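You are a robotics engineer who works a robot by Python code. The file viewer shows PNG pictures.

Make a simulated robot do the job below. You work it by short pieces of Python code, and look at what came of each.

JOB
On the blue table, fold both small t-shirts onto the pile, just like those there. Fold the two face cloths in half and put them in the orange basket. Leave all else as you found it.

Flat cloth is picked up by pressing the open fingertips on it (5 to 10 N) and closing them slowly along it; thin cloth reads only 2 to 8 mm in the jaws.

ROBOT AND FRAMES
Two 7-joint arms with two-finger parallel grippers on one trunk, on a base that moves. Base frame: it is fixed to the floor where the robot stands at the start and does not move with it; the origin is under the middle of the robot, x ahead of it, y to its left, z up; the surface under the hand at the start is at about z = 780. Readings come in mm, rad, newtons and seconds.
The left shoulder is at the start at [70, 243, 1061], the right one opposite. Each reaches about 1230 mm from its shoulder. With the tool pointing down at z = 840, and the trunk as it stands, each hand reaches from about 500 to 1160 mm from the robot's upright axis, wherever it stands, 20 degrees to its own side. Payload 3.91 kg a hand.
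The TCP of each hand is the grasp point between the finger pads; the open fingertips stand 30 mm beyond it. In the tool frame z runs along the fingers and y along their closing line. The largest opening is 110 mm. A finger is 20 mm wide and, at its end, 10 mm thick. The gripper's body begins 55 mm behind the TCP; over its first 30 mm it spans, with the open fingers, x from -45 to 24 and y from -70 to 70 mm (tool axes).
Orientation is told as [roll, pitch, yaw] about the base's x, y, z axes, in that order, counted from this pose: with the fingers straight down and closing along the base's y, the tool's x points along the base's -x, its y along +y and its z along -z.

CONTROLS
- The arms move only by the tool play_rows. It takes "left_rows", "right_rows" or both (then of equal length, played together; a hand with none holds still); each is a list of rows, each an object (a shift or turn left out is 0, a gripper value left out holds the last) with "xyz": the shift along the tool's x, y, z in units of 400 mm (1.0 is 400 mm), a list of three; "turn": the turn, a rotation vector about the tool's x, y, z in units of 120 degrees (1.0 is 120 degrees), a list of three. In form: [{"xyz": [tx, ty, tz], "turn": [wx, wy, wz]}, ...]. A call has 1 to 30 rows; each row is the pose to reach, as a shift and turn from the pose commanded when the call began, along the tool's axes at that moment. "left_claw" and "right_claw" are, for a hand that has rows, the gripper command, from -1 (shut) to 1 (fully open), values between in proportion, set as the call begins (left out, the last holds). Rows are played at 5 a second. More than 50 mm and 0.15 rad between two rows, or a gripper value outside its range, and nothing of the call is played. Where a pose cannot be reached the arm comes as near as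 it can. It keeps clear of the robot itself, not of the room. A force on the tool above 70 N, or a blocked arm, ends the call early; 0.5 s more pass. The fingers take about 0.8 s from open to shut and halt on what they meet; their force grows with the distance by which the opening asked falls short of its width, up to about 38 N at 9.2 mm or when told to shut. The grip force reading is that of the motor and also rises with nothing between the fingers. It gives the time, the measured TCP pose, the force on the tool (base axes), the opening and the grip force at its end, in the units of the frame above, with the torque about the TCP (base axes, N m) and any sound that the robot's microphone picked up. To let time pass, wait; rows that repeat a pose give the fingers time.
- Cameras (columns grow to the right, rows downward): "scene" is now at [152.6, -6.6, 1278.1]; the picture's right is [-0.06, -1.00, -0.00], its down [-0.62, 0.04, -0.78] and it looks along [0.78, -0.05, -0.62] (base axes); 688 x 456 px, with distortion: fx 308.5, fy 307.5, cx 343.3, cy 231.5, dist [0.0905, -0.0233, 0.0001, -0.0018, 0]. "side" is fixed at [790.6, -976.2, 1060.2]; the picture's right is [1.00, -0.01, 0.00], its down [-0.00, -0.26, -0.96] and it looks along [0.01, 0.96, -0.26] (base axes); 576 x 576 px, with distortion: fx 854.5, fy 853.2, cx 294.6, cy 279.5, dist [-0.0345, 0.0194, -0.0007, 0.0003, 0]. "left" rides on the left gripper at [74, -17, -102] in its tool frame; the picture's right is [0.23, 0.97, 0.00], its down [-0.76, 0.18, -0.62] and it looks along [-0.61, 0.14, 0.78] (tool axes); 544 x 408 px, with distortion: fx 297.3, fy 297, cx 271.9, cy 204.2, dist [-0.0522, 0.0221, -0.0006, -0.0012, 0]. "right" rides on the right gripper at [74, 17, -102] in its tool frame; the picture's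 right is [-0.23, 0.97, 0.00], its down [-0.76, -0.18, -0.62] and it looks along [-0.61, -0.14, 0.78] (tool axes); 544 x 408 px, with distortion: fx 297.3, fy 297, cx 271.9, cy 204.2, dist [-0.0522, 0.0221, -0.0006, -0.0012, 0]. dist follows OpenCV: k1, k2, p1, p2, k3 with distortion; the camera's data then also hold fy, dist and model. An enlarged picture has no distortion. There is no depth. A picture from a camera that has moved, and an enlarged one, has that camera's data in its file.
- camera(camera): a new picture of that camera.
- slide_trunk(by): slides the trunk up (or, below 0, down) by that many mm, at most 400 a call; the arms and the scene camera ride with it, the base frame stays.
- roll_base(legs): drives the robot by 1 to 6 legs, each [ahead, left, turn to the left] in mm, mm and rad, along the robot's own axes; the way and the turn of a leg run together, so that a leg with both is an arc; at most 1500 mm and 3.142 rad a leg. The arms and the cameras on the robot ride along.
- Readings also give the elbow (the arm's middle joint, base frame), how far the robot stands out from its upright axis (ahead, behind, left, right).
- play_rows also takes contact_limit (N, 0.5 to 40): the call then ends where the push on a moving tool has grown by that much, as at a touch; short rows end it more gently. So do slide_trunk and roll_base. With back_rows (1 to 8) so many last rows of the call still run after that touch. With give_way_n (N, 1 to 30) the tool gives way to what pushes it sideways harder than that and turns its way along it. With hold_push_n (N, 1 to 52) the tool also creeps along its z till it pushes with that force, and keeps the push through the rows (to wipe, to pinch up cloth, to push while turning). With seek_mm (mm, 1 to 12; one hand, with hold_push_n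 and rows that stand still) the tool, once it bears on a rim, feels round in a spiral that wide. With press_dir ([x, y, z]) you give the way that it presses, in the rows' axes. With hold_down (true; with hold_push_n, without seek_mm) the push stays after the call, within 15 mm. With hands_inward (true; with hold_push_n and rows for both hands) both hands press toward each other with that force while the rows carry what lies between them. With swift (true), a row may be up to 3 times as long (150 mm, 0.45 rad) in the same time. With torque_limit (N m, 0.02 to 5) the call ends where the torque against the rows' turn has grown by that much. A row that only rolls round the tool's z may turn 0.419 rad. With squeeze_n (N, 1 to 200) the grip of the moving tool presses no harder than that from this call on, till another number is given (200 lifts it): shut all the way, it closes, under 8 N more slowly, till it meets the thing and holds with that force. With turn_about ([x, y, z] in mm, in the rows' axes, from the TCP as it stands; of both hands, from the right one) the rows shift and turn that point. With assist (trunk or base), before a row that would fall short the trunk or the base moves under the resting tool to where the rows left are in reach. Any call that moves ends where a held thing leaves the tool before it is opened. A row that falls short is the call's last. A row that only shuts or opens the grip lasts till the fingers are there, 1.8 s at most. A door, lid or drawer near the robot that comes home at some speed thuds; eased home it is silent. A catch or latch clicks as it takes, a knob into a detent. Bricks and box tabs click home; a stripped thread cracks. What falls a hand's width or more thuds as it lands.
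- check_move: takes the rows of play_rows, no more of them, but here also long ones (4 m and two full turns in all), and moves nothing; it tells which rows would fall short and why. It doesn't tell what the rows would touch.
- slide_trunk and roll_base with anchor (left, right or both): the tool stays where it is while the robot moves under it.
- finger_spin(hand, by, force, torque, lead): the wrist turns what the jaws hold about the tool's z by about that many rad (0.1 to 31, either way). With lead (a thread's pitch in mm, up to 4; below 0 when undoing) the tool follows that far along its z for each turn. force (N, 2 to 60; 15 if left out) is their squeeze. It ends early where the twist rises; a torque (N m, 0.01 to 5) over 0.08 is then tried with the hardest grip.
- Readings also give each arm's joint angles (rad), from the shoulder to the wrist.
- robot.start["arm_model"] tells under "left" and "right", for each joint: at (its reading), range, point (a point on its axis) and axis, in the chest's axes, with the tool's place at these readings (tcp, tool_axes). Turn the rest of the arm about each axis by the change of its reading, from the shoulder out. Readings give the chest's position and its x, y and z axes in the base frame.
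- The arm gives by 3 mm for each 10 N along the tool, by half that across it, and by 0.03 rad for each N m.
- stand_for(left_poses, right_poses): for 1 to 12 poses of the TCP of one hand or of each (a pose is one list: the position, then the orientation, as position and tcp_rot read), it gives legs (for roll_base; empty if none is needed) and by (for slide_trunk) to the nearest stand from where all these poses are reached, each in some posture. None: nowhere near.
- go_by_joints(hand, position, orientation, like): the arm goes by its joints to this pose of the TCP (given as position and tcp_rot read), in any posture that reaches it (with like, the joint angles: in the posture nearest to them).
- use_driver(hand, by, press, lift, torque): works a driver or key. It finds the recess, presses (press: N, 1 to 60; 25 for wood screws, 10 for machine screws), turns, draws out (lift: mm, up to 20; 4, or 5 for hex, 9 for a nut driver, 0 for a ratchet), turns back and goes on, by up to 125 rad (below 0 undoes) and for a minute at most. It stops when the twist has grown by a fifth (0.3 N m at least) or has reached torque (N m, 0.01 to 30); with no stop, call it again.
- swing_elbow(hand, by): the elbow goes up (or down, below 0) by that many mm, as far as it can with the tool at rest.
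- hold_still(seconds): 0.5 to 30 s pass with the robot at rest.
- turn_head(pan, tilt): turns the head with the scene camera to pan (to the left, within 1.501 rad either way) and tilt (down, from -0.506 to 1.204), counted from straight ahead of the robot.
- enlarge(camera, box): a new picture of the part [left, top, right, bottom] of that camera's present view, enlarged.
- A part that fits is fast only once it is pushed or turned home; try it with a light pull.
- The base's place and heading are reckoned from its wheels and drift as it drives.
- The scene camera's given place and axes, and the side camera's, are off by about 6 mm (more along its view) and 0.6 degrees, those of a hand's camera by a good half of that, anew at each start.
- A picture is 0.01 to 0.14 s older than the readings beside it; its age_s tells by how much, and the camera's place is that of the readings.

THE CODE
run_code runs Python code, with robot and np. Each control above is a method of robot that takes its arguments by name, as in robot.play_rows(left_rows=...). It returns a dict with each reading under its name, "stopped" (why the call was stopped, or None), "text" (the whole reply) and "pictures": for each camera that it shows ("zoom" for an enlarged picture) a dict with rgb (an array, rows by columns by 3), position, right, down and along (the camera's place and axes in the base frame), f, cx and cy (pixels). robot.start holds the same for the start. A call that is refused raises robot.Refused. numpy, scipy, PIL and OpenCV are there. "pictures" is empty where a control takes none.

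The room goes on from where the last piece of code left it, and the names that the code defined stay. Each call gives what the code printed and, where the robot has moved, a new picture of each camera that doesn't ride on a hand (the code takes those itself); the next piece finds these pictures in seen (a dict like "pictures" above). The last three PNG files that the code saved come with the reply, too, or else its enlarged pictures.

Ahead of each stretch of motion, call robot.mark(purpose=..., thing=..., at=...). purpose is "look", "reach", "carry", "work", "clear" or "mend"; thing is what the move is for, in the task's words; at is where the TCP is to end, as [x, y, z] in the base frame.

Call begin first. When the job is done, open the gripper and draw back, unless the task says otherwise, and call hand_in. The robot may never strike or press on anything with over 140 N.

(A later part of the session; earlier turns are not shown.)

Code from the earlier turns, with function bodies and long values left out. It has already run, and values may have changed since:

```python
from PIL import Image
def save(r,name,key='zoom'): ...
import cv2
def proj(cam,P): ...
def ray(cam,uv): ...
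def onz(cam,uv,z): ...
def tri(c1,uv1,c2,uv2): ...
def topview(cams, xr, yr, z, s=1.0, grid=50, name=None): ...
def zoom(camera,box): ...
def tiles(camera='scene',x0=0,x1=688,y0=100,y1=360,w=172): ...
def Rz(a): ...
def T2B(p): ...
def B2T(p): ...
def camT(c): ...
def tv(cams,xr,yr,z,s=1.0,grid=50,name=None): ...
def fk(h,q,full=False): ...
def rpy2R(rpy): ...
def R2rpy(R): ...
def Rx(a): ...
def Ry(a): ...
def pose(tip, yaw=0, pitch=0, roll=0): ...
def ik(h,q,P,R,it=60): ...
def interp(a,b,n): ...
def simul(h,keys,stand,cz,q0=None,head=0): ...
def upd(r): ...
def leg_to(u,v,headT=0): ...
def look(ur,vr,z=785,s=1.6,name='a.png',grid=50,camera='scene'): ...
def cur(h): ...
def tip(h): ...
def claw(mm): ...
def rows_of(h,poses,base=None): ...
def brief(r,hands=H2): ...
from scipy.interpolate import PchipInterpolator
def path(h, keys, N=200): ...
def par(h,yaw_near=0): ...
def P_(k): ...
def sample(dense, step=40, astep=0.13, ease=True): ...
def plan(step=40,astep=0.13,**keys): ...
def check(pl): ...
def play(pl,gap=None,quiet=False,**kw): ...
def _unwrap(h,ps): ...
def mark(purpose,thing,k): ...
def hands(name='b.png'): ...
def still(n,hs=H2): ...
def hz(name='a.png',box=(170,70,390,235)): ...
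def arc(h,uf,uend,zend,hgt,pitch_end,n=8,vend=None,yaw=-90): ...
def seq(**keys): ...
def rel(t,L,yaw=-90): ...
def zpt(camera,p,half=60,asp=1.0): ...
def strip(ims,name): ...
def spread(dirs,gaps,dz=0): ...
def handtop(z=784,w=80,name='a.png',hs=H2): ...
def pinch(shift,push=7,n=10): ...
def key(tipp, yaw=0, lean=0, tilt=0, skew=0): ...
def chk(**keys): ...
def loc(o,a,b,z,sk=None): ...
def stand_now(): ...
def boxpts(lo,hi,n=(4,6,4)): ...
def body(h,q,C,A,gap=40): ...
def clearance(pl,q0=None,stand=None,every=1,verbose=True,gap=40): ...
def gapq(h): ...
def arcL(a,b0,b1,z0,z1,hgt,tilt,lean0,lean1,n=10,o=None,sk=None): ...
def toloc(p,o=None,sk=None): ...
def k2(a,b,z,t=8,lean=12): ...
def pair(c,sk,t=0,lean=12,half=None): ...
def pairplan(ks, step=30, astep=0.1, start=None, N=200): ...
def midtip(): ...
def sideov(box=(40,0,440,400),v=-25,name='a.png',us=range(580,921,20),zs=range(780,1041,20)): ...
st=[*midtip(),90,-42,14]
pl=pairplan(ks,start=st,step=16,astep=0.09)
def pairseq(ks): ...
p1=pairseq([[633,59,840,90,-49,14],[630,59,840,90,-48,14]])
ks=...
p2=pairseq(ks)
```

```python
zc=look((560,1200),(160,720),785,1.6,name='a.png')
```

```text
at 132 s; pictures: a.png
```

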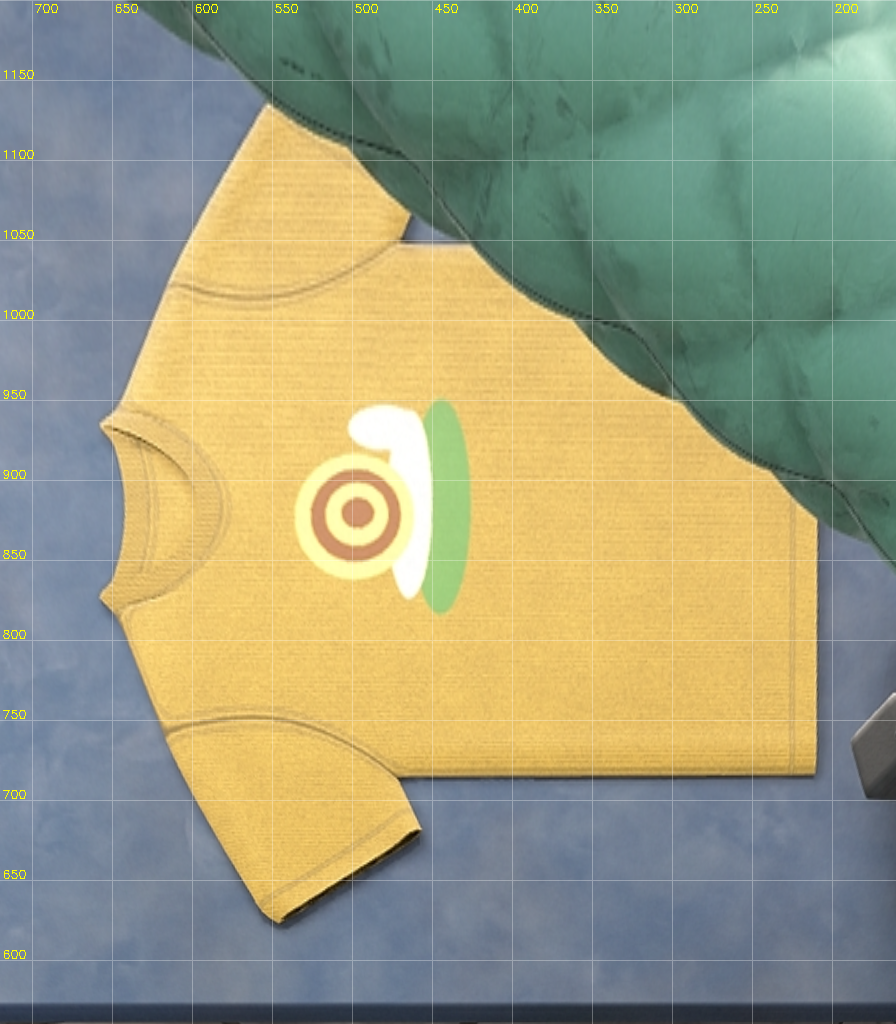

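```python
pl=plan(left=[[620,330,915,-90,-8,-5],[655,520,860,-90,0,0],[660,546,815,-90,0,0]],right=[[670,130,925,-90,-8,5],[740,225,875,-90,0,0],[748,232,815,-90,0,0]])
out,q=clearance(pl); check(pl)
print([ (p[0]+30*p[1][:,2]).round() for p in pl['right']])
mark('reach','yellow t-shirt, near sleeve and hem corner',[660,546,783,-90])
r=play(pl,gap={'left':40,'right':38})
handtop(784,70)
```

```text
closest (0, 34, 'body', 'camera') end (12, 169, 'body', 'camera') max ik err 0 lowest body z 899 {'left': array([ 1.54,  0.8 , -1.87,  2.03,  1.4 , -1.29, -0.31]), 'right': array([ 1.41,  0.73, -1.68,  1.83, -1.74,  1.4 , -0.45])}
13 rows; check: every row is in reach
[array([599.,  28., 914.]), array([614.,  50., 920.]), array([629.,  72., 923.]), array([644.,  94., 924.]), array([659., 115., 925.]), array([674., 135., 925.]), array([688., 156., 921.]), array([702., 175., 914.]), array([716., 194., 904.]), array([729., 212., 892.]), array([741., 226., 872.]), array([747., 231., 834.]), array([748., 232., 815.])]
t 135.5 stopped: None
  left tip [658.4 544.9 815.3] z [-0.  0. -1.] F [-0.6  0.1  0.3] gap 39.8 gripF 0.1 q [ 1.65  0.77 -2.    2.06  1.43 -1.22 -0.27]
  right tip [746.8 230.9 813.1] z [ 0. -0. -1.] F [0.1 0.  0.1] gap 38.0 gripF 0.1 q [ 1.39  0.75 -1.64  1.86 -1.77  1.42 -0.44]
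  > left joints allow a turn about the tool's z of: [2.618, -3.316]
  > right joints allow a turn about the tool's z of: [3.491, -2.443]
at 135 s; pictures: scene, side, a.png
```

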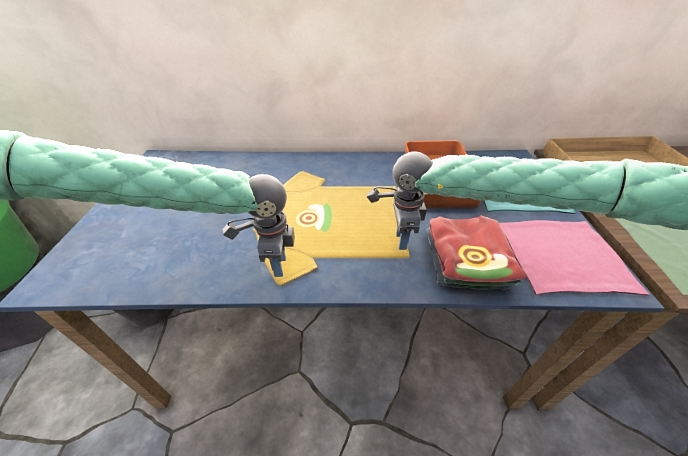

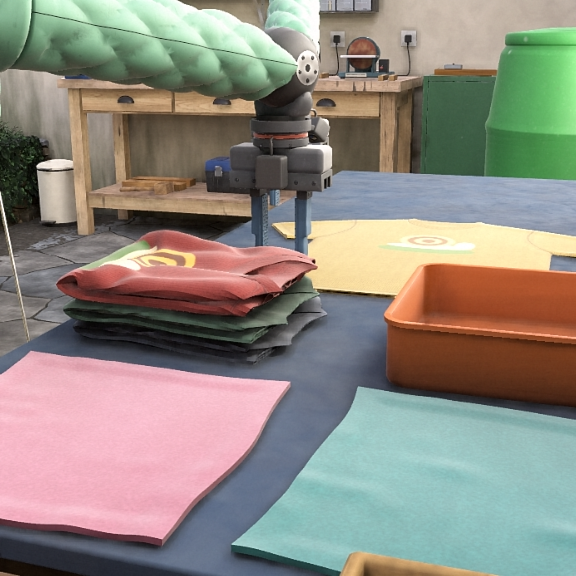

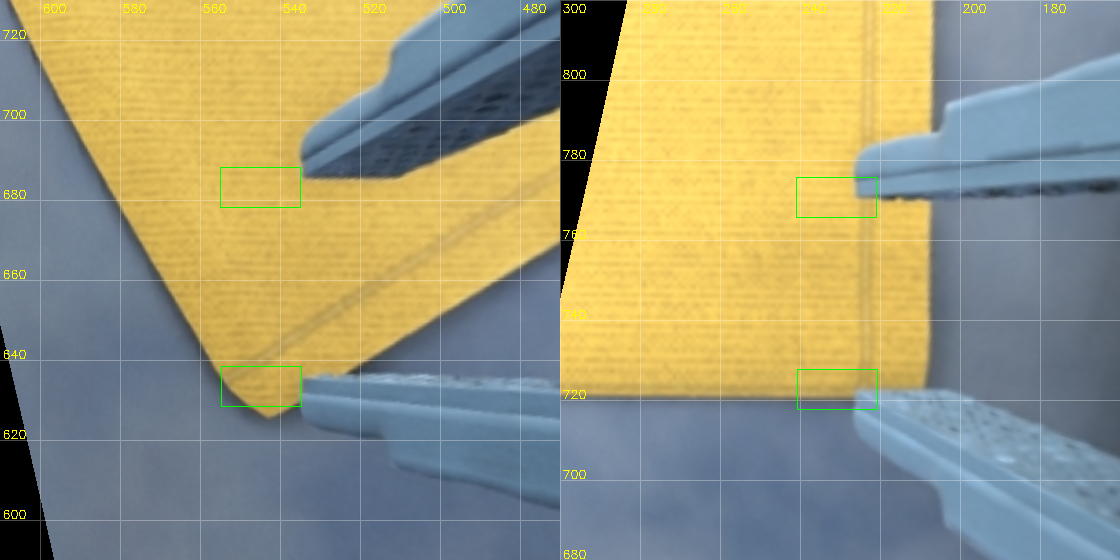

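```python
pl=plan(step=14,left=[[662,543,800,-90,0,0],[662,543,787,-90,0,0]],right=[[750,229,800,-90,0,0],[750,229,787,-90,0,0]])
mark('work','yellow t-shirt, pinch the near side',[678,543,782,-90])
r=play(pl,quiet=True)
r=upd(robot.play_rows(**still(4),hold_push_n=7)); brief(r)
r=pinch({'left':[16,0],'right':[15,0]})
hz('b.png')
```

```text
t 137.6 stopped: None
  left tip [662.2 542.8 782.3] z [ 0.  0. -1.] F [-0.4  1.1  6.3] gap 39.8 gripF 0.3 q [ 1.61  0.75 -2.01  2.03  1.4  -1.18 -0.27]
  right tip [749.8 228.7 782.7] z [ 0.  0. -1.] F [ 0.4 -0.4  5.7] gap 37.7 gripF 0.1 q [ 1.35  0.75 -1.65  1.83 -1.8   1.38 -0.46]
  > left joints allow a turn about the tool's z of: [2.618, -3.316]
  > right joints allow a turn about the tool's z of: [3.491, -2.443]
mid 140.1 [5.7, 4.2]
t 141.0 stopped: None
  left tip [678.6 542.4 782.4] z [-0. -0. -1.] F [-2.   0.9  7. ] gap 3.6 gripF 26.6 q [ 1.61  0.74 -2.    1.99  1.41 -1.19 -0.3 ]
  right tip [765.3 229.5 782.7] z [ 0.  0. -1.] F [-1.7  0.6  6.5] gap 3.6 gripF 37.7 q [ 1.35  0.73 -1.65  1.79 -1.79  1.39 -0.48]
  > left joints allow a turn about the tool's z of: [2.618, -3.316]
  > right joints allow a turn about the tool's z of: [3.491, -2.443]
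at 141 s; pictures: scene, side, b.png
```

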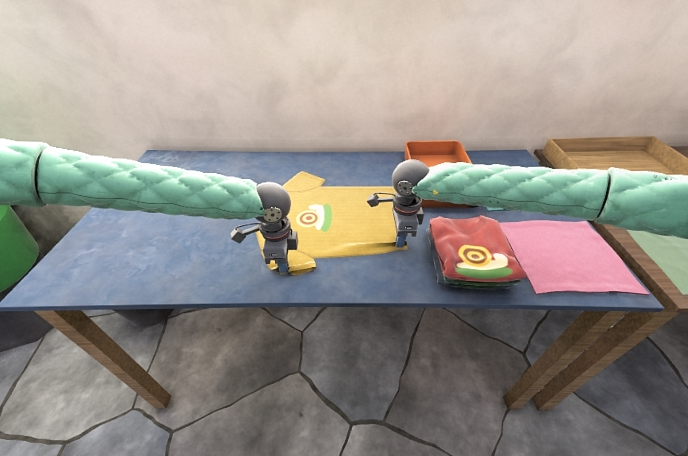

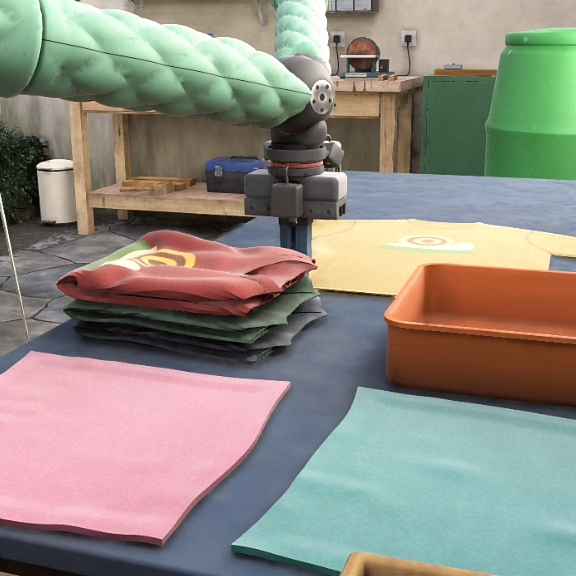

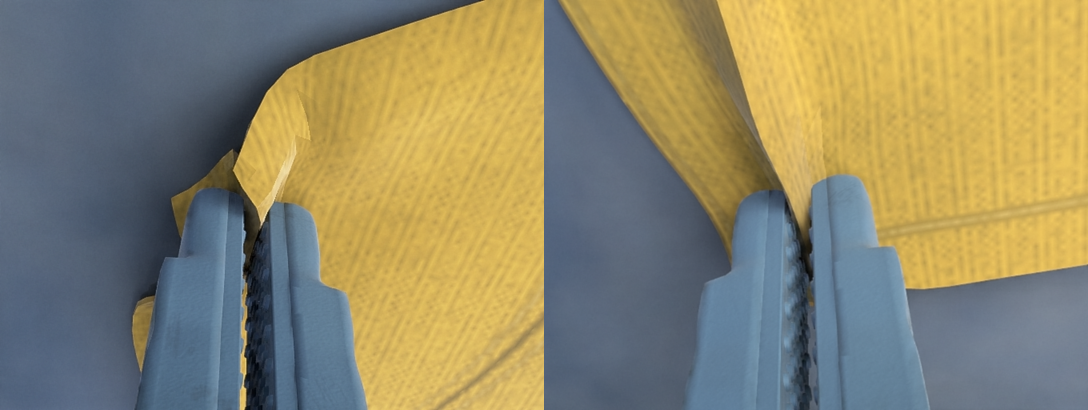

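```python
tl,tr=tip('left'),tip('right'); DV=tl[1]-tr[1]; DU=tr[0]-tl[0]; print(DV,DU)
def flipkeys(ks):
    # ks: u,v,z of right tip, angle of the cloth (0: left hand toward -u, 90: above), pitch
    Rk=[[k[0],k[1],k[2],-90,k[4],0] for k in ks]
    Lk=[[k[0]-DU*np.cos(np.radians(k[3])),k[1]+DV,k[2]+DU*np.sin(np.radians(k[3])),-90,k[4],0] for k in ks]
    return Lk,Rk
def flipplan(ks,step=30,N=200):
    K=np.array(ks,float); D=PchipInterpolator(np.linspace(0,1,len(K)),K)(np.linspace(0,1,N))
    Lk,Rk=flipkeys(D); return sample({'left':np.array(Lk),'right':np.array(Rk)},step,0.1)
v0=tr[1]
ks=[[tr[0],v0,tr[2],0,0],[778,v0,820,55,0],[795,v0+3,900,76,-3],[785,v0+10,1000,84,-8],[730,v0+20,1100,88,-12],[650,v0+28,1178,90,-15]]
pl=flipplan(ks,step=28); out,q=clearance(pl,gap=4); check(pl)
```

```text
312.81918317155214 86.76681805358157
  closest (2, 165, 'body', 'camera') end (20, 167, 'body', 'camera') max ik err 0 lowest body z 869 {'left': array([ 2.11,  0.88, -1.63,  2.09,  1.8 , -1.62, -0.36]), 'right': array([ 1.93,  0.81, -1.57,  2.16, -1.48,  1.59, -0.22])}
21 rows; check: every row is in reach
at 141 s; pictures: scene, side
```

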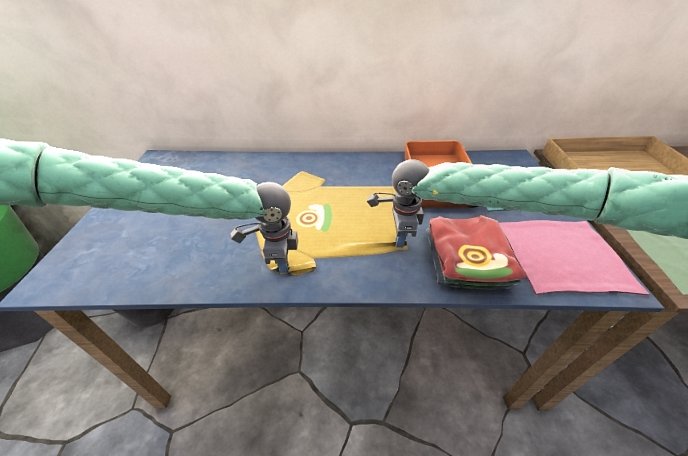

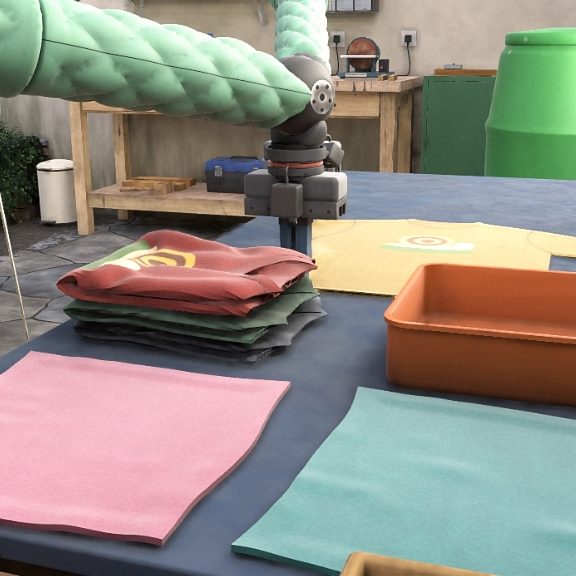

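```python
mark('work','yellow t-shirt, turn it over',[650,v0+28+DV,1265,-90,-15])
r=play(pl,squeeze_n=200)
robot.camera(camera='side')
A_=zoom('side',[100,0,440,340]); B_=zoom('scene',[150,40,520,320])
strip([A_['rgb'],B_['rgb']],'a.png'); hands('b.png')
```

```text
t 146.1 stopped: None
  left tip [ 648.1  571.7 1261.4] z [ 0.26 -0.   -0.97] F [-0.4 -0.1 -0.4] gap 3.4 gripF 25.9 q [ 2.17  0.89 -1.68  2.12  1.82 -1.59 -0.35]
  right tip [ 649.   258.5 1175.1] z [ 0.26 -0.   -0.97] F [-0.2  0.4 -0.2] gap 3.6 gripF 37.3 q [ 1.78  0.81 -1.39  2.18 -1.52  1.71 -0.2 ]
  > left joints allow a turn about the tool's z of: [2.618, -3.665]
  > right joints allow a turn about the tool's z of: [3.142, -2.793]
at 149 s; pictures: scene, side, a.png, b.png
```

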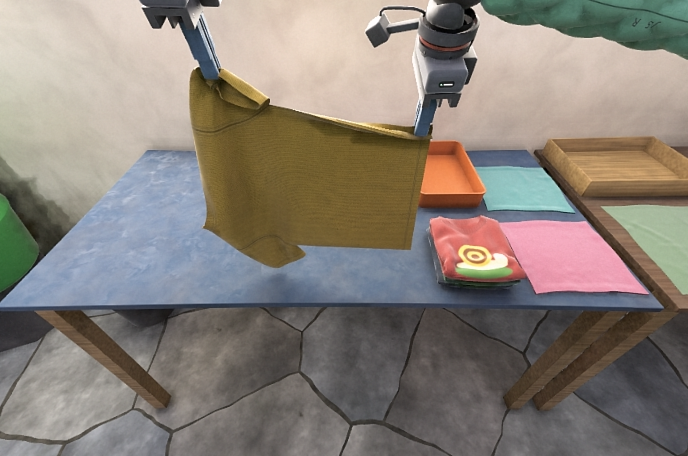

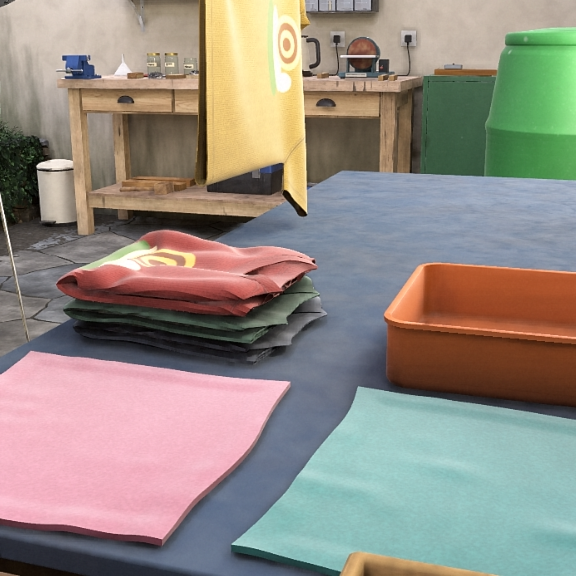

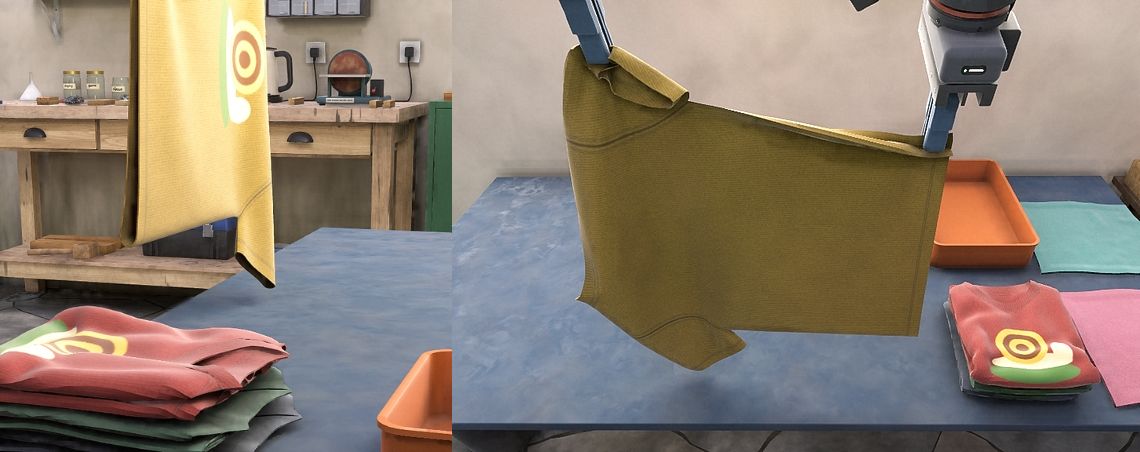

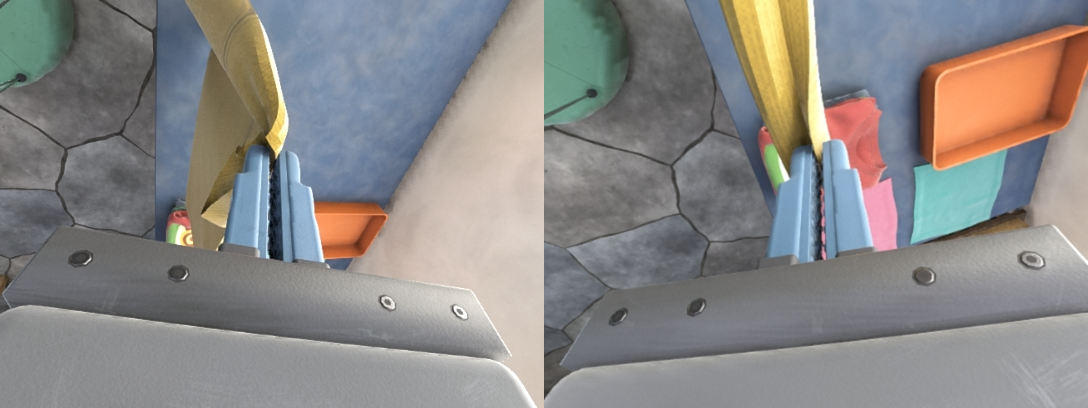

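```python
sc=robot.camera(camera='scene')['pictures']['scene']; sd=robot.camera(camera='side')['pictures']['side']
p,e=tri(sc,(279,267),sd,(305,216)); print(B2T(p).round(),e)
p,e=tri(sc,(411,249),sd,(204,184)); print(B2T(p).round(),e)
tr=tip('right'); v1=tr[1]
ks=[[tr[0],v1,tr[2],90,-15],[662,v1,1158,90,-13],[705,v1,1138,90,-10],[752,v1,1110,90,-7],[795,v1,1072,90,-4]]
pl=flipplan(ks,step=24); check(pl)
r=play(pl)
A_=zoom('side',[200,60,480,260]); B_=zoom('scene',[180,80,480,320])
strip([A_['rgb'],B_['rgb']],'a.png')
zc=look((560,900),(160,760),785,1.5,name='b.png')
```

```text
[678. 557. 802.] 17.671271253952394
[647. 238. 900.] 13.098191633652943
9 rows; check: every row is in reach
t 151.0 stopped: None
  left tip [ 794.7  571.2 1159.1] z [ 0.07  0.   -1.  ] F [-0.7 -0.1 -0.3] gap 3.6 gripF 26.4 q [ 1.99  0.75 -1.77  1.78  1.82 -1.55 -0.57]
  right tip [ 795.2  257.8 1072.1] z [ 0.08  0.   -1.  ] F [-0.2  0.2 -0.5] gap 3.6 gripF 37.7 q [ 1.64  0.7  -1.48  1.81 -1.57  1.66 -0.46]
  > left joints allow a turn about the tool's z of: [2.443, -3.665]
  > right joints allow a turn about the tool's z of: [3.491, -2.443]
at 153 s; pictures: scene, side, a.png, b.png
```

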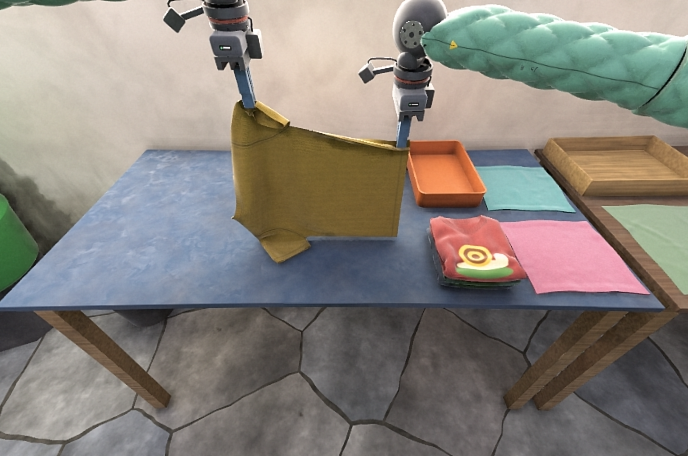

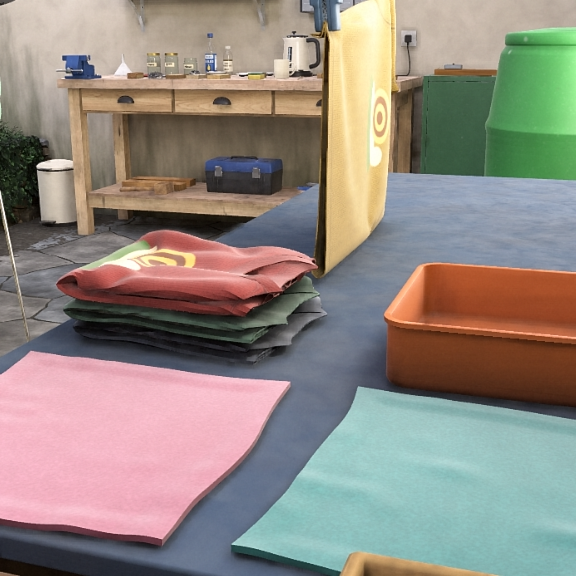

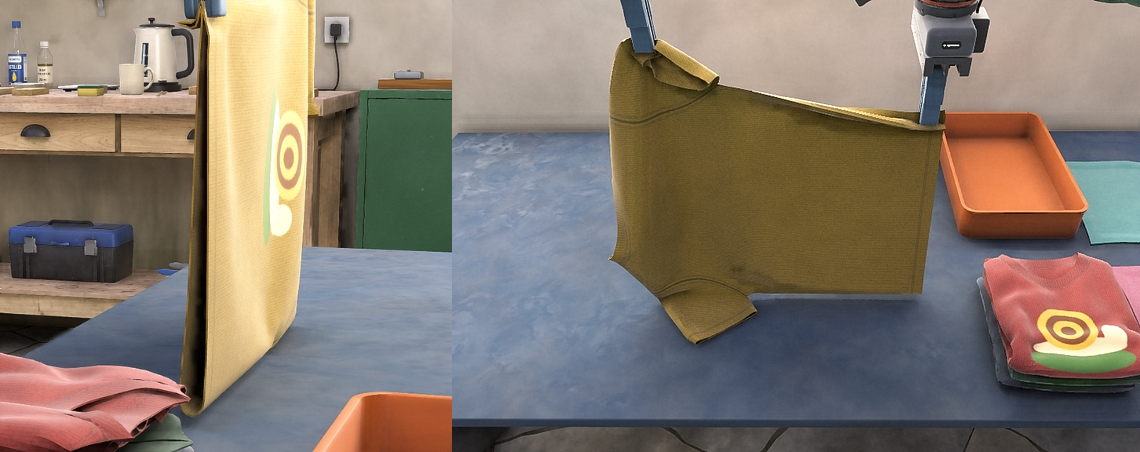

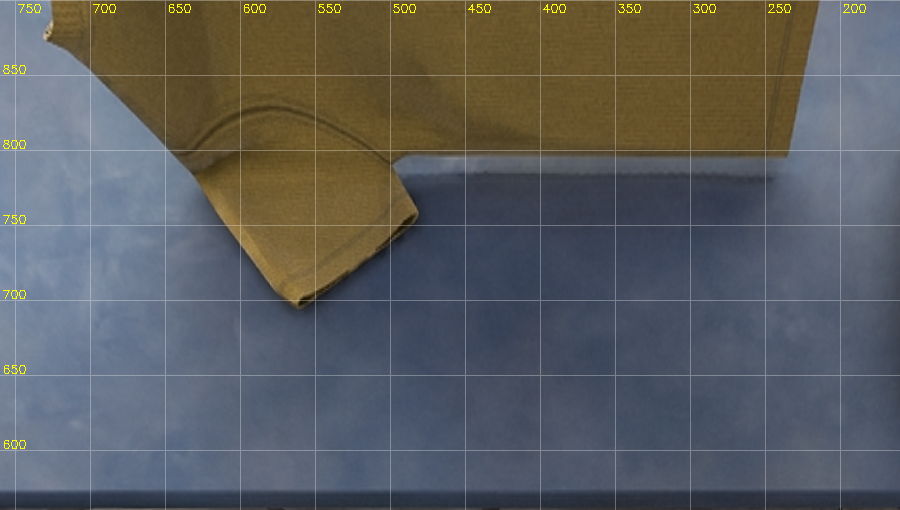

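```python
tr=tip('right')
ks=[[tr[0],v1,tr[2],90,-4],[832,v1,1046,90,-2],[900,v1,980,90,0],[1000,v1,880,90,0],[1064,v1,815,90,0]]
pl=flipplan(ks,step=24); check(pl)
r=play(pl)
zc=look((660,1160),(180,760),785,1.6,name='b.png'); Image.fromarray(zc['rgb']).save('a.png')
hands('c.png')
```

```text
17 rows; check: every row is in reach
t 156.8 stopped: None
  left tip [1063.7  571.9  902.3] z [-0. -0. -1.] F [-0.9 -0.4  0.5] gap 3.6 gripF 26.7 q [ 1.61  0.34 -1.83  0.87  1.75 -1.4  -1.06]
  right tip [1063.   257.1  814.2] z [-0. -0. -1.] F [-0.9  0.1 -0.2] gap 3.6 gripF 37.6 q [ 1.42  0.27 -1.58  0.79 -1.65  1.42 -1.03]
  > left joints allow a turn about the tool's z of: [1.745, -4.189]
  > right joints allow a turn about the tool's z of: [4.014, -1.92]
at 158 s; pictures: scene, side, b.png, a.png, c.png
```

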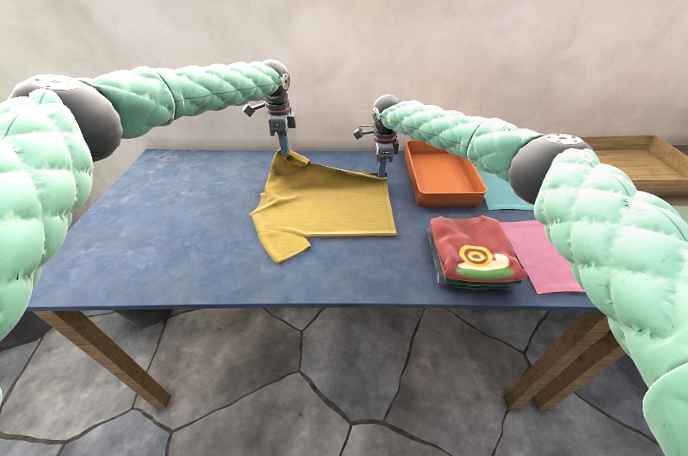

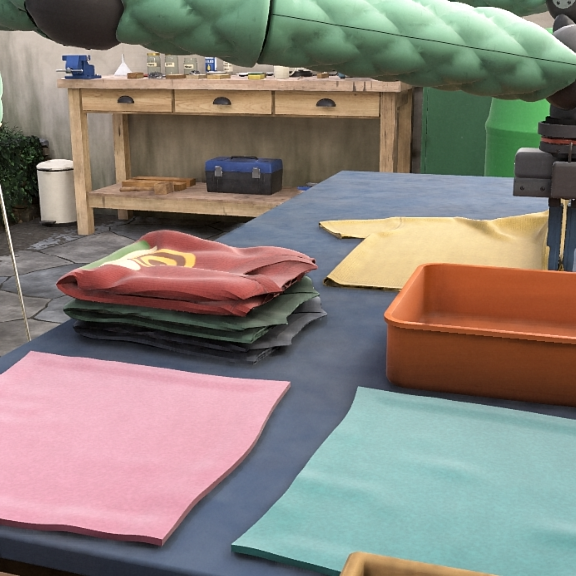

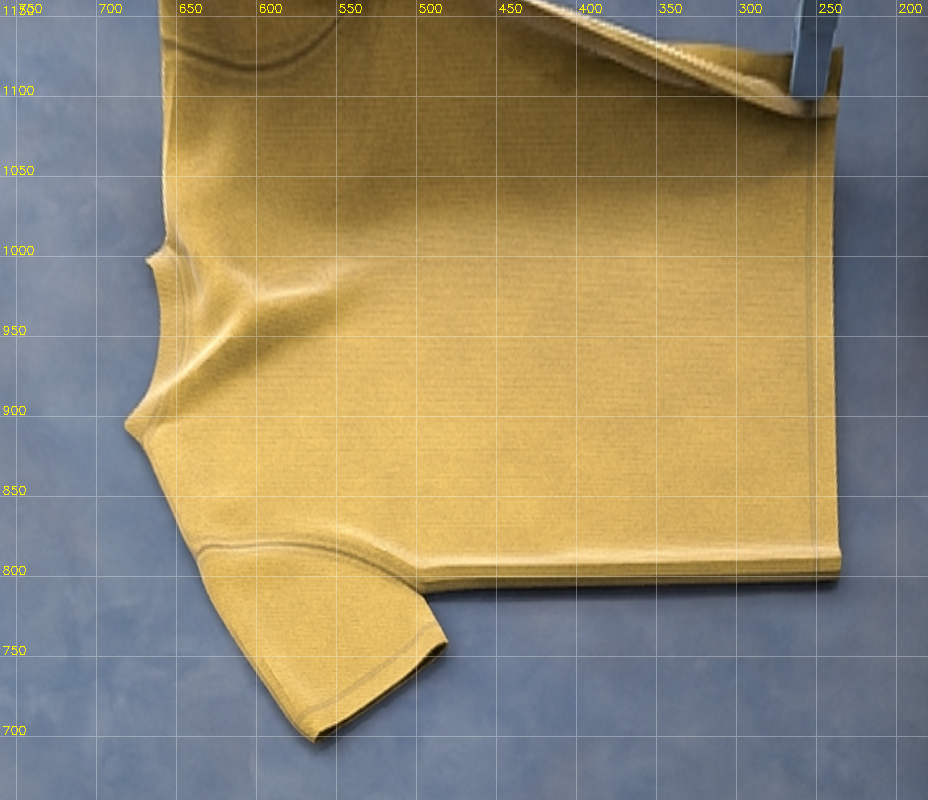

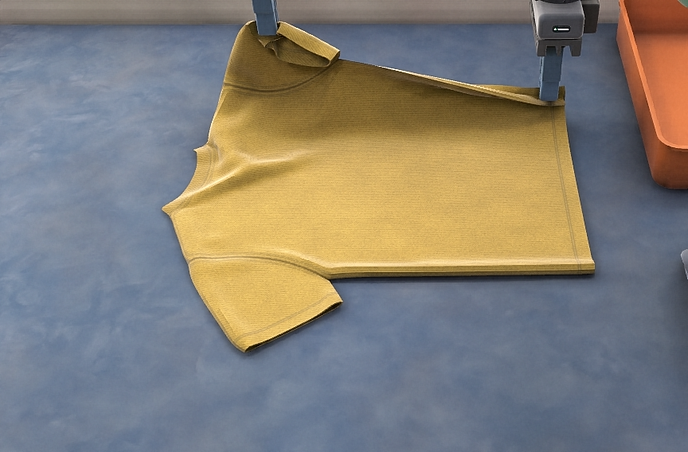

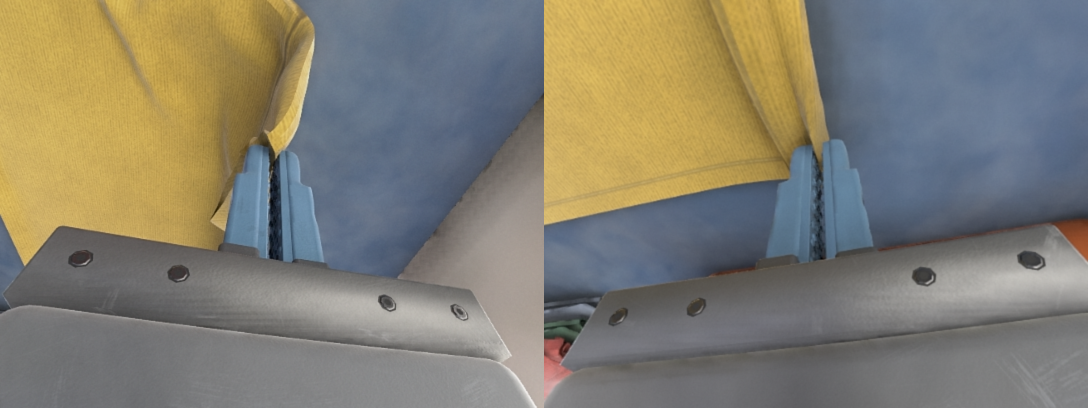

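```python
tl,tr=tip('left'),tip('right')
Lk=[[1030,572,893,-90,3,0],[993,572,870,-90,6,0],[967,572,838,-90,8,0],[957,572,812,-90,8,0],[956,572,796,-90,6,0]]
Rk=[[1056,257,813,-90,0,0],[1046,257,810,-90,0,0],[1038,257,805,-90,0,0],[1034,257,800,-90,0,0],[1033,257,795,-90,0,0]]
pl=plan(step=18,left=Lk,right=Rk); check(pl)
mark('work','yellow t-shirt, fold the far side over',Lk[-1])
r=play(pl)
zc=look((660,1160),(180,760),788,1.6,name='b.png'); Image.fromarray(zc['rgb']).save('a.png')
hands('c.png')
```

```text
10 rows; check: every row is in reach
t 160.3 stopped: None
  left tip [956.7 572.7 795.1] z [-0.1  -0.   -0.99] F [-0.5  0.   0.2] gap 3.6 gripF 26.2 q [ 1.54  0.47 -1.88  1.17  1.73 -1.34 -0.9 ]
  right tip [1033.1  256.8  794.7] z [-0. -0. -1.] F [-0.3  0.   0.9] gap 3.6 gripF 37.7 q [ 1.4   0.33 -1.59  0.93 -1.66  1.4  -0.96]
  > left joints allow a turn about the tool's z of: [1.92, -4.014]
  > right joints allow a turn about the tool's z of: [4.014, -1.92]
at 161 s; pictures: scene, side, b.png, a.png, c.png
```

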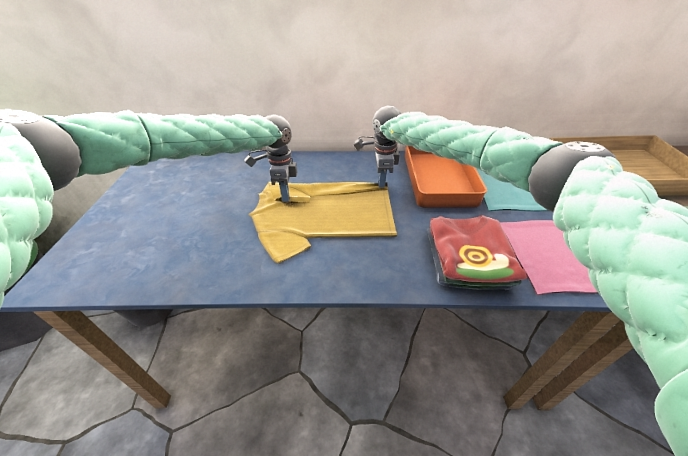

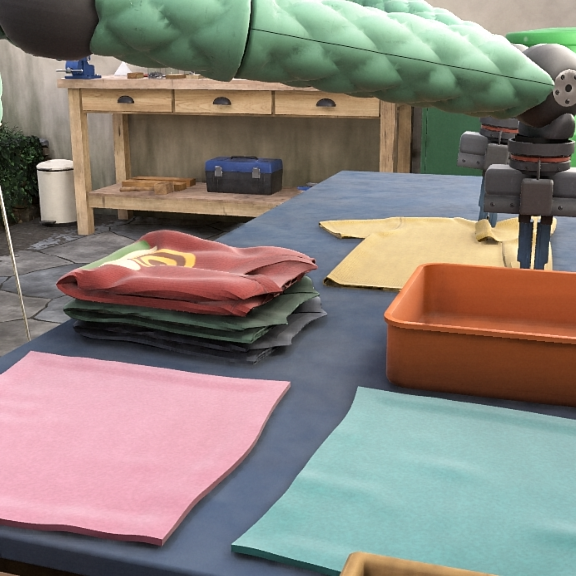

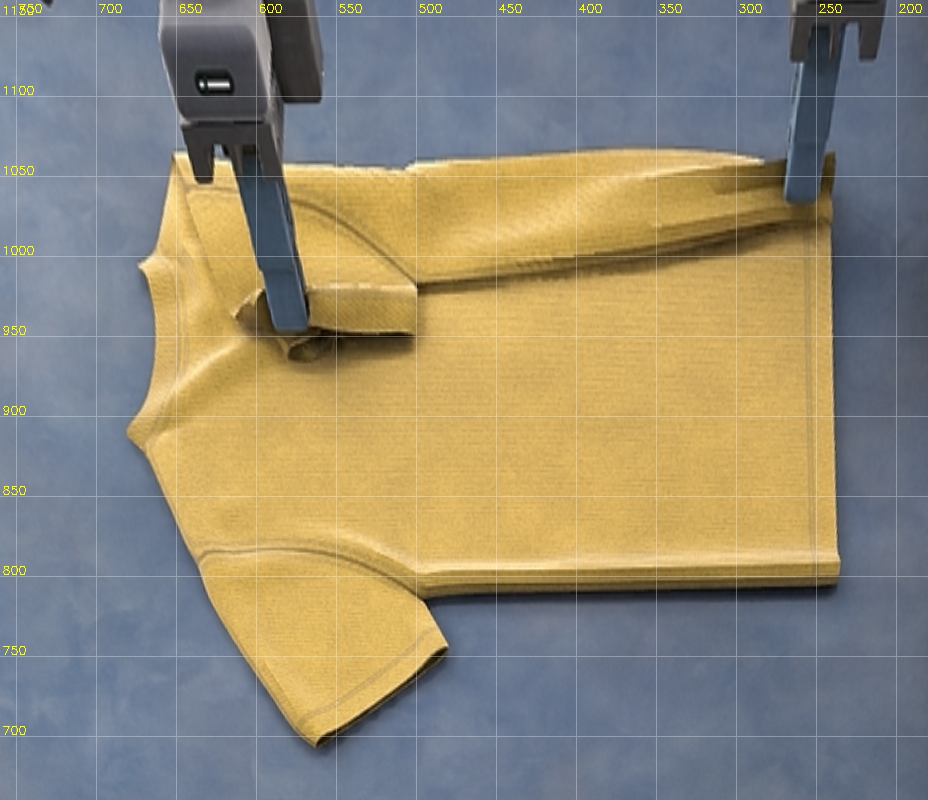

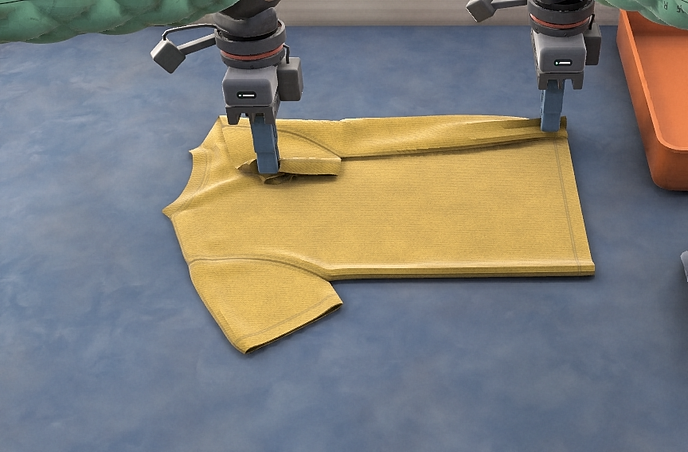

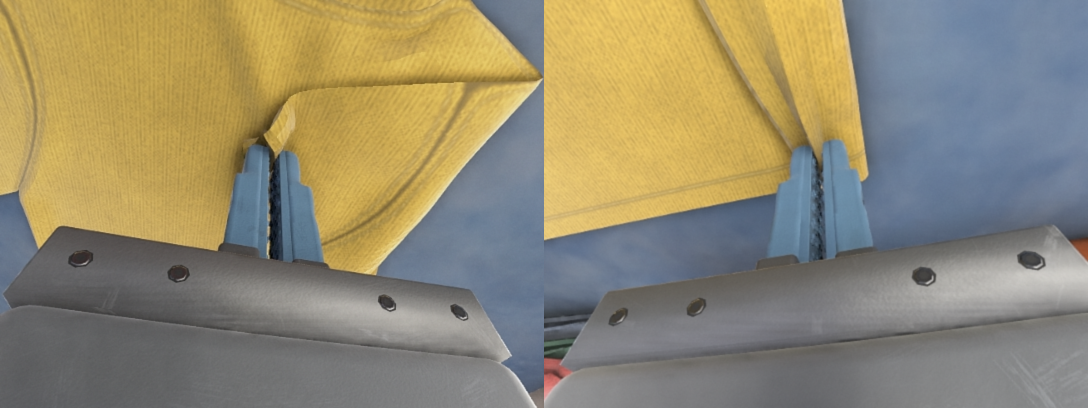

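```python
ca=robot.camera(camera='left')['pictures']['left']; cb=robot.camera(camera='right')['pictures']['right']
for nm,(c,u1,u2) in dict(shoulder=(ca,(541,79),(220,116)),hem=(cb,(322,180),(567,132))).items():
    p,e=tri(c,u1,zc,u2); print(nm,B2T(p).round(1),round(e,1))
o1=tv(ca,(900,1100),(500,700),797,2.6,grid=20); o2=tv(cb,(920,1120),(180,380),793,2.6,grid=20)
Image.fromarray(np.hstack([o1,o2])).save('a.png')
Image.fromarray(zoom('side',[440,170,576,290])['rgb']).save('b.png')
```

```text
shoulder [1041.6  641.3  804.9] 6.1
hem [1056.3  231.9  774.3] 10.1
at 161 s; pictures: a.png, b.png
```

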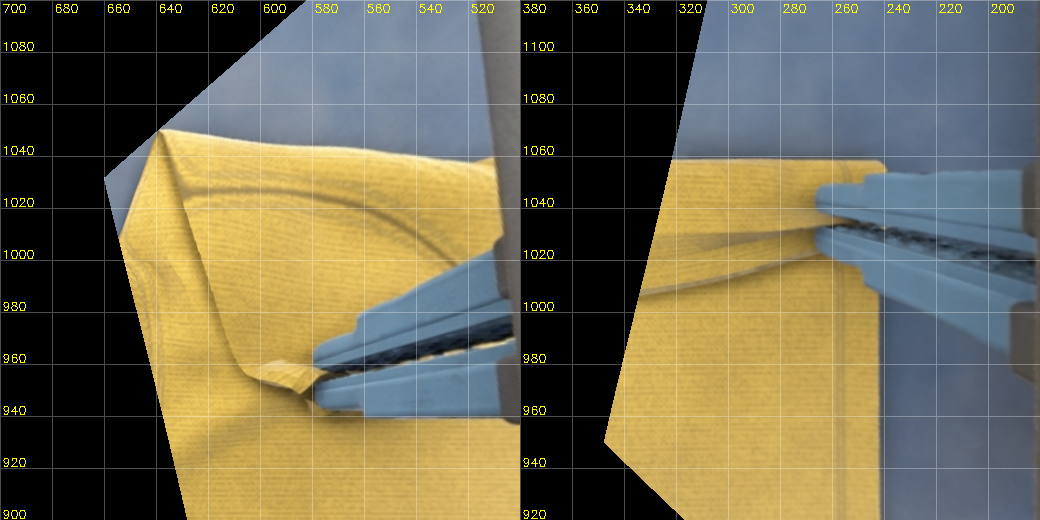

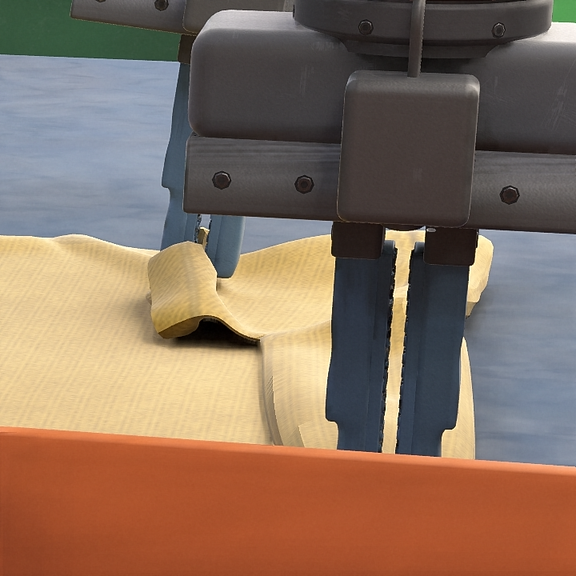

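```python
r=play(seq(left=[[954,568,793,-90,3,0],[953,565,792,-90,0,0]],right=[[1031,257,794,-90,0,0],[1030,257,794,-90,0,0]]),quiet=True)
mark('clear','yellow t-shirt',[880,565,840,-90])
Lk=[[944,565,792,-90,0,0],[936,565,792,-90,0,0],[934,565,797,-90,0,0],[931,565,812,-90,0,0],[915,565,832,-90,0,0]]
Rk=[[1021,257,794,-90,0,0],[1013,257,794,-90,0,0],[1011,257,799,-90,0,0],[1008,257,814,-90,0,0],[992,257,834,-90,0,0]]
for t in np.linspace(0,1,7)[1:]:
    Lk.append([915+(735-915)*t,565,832+18*np.sin(np.pi*t)-17*t**3,-90,0,0]); Rk.append([992+(828-992)*t,257+1*t,834+18*np.sin(np.pi*t)-17*t**3,-90,0,0])
pl=seq(left=Lk,right=Rk); check(pl)
r=play(pl,gap={'left':40,'right':38})
handtop(785,70)
zc=look((660,1160),(180,760),788,1.6,name='b.png')
Image.fromarray(zoom('side',[400,170,576,300])['rgb']).save('c.png')
```

```text
11 rows; check: every row is in reach
t 165.5 stopped: None
  left tip [734.4 566.3 814.6] z [ 0.01  0.   -1.  ] F [-0.5  0.3 -0.1] gap 39.5 gripF 0.0 q [ 1.65  0.75 -1.97  1.9   1.49 -1.22 -0.43]
  right tip [827.5 257.5 817.3] z [-0.  0. -1.] F [-0.   0.1  0.6] gap 37.7 gripF 0.1 q [ 1.4   0.64 -1.62  1.65 -1.72  1.43 -0.55]
  > left joints allow a turn about the tool's z of: [2.443, -3.491]
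  > right joints allow a turn about the tool's z of: [3.84, -2.443]
at 166 s; pictures: scene, side, a.png, b.png, c.png
```

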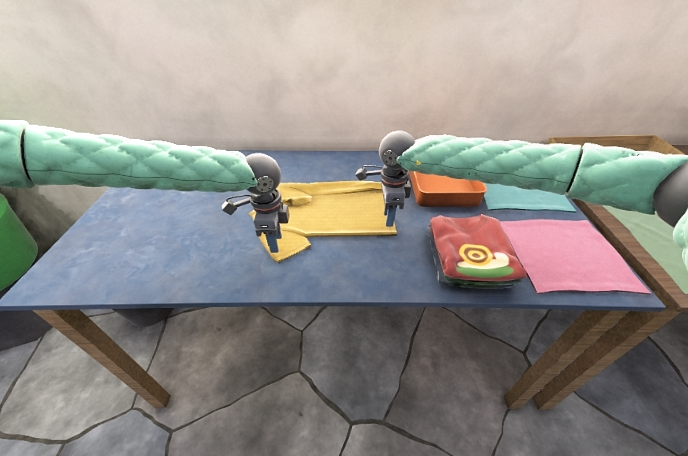

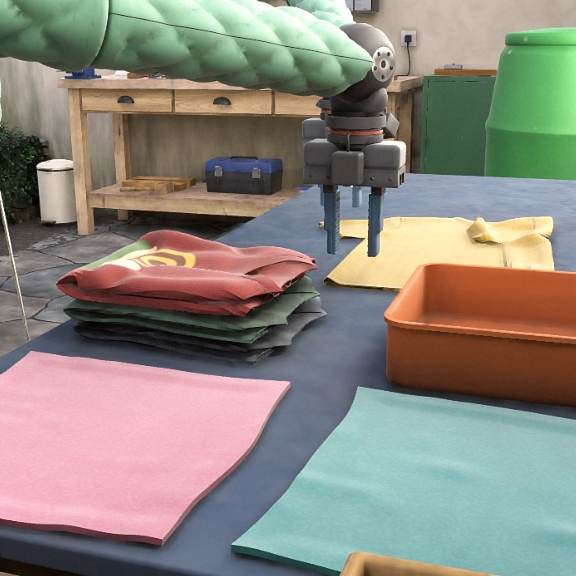

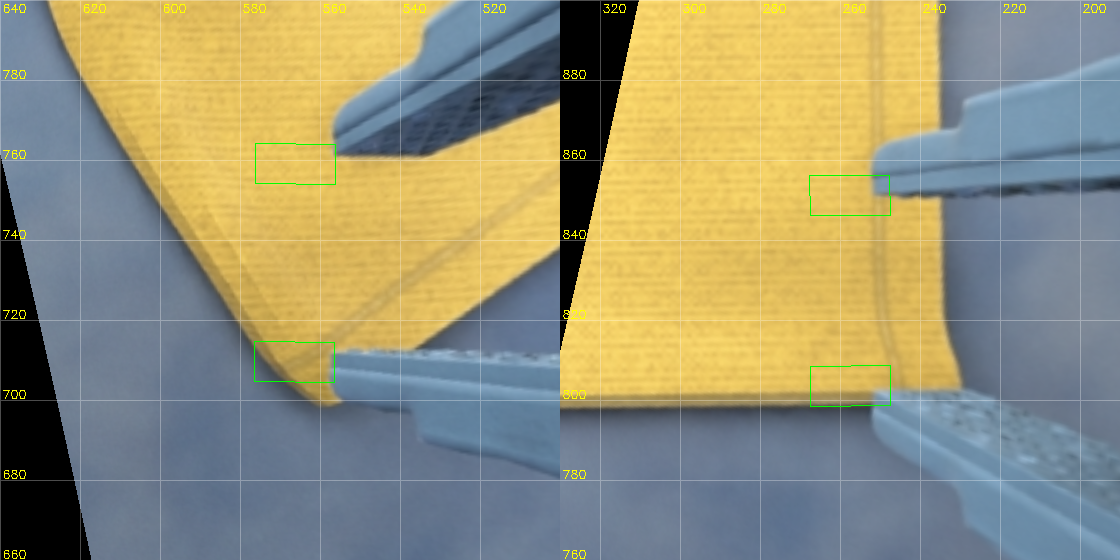

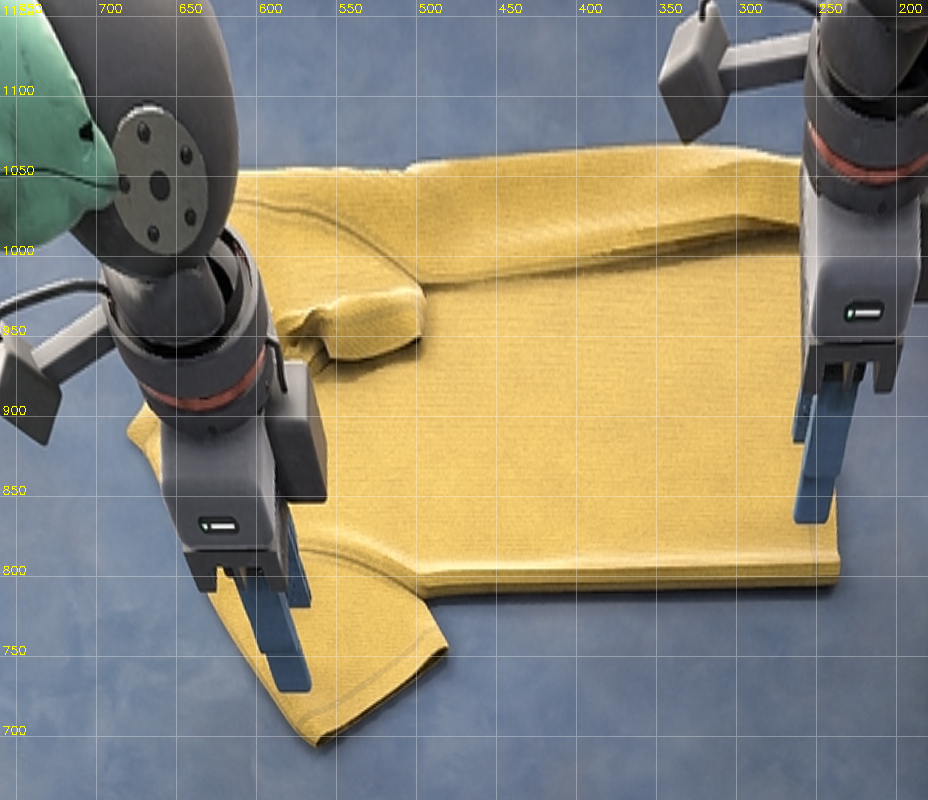

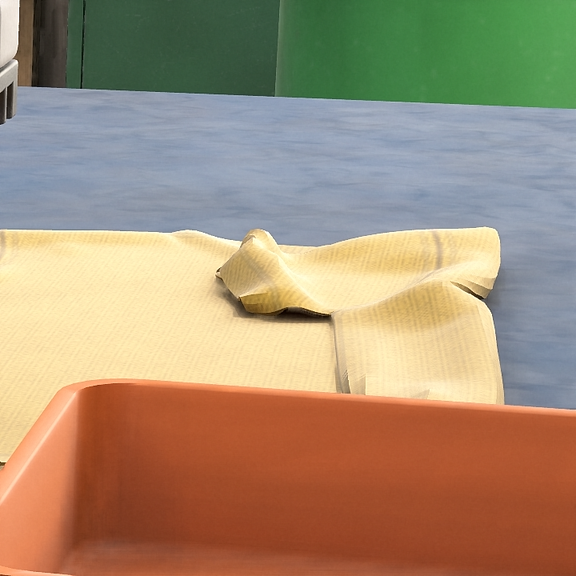

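```python
A_=zpt('left',[945,545,795],80); B_=zpt('scene',[945,545,795],80); C_=zpt('side',[945,545,795],60)
strip([A_['rgb'],B_['rgb'],C_['rgb']],'a.png'); hands('b.png')
```

```text
at 166 s; pictures: a.png, b.png
```

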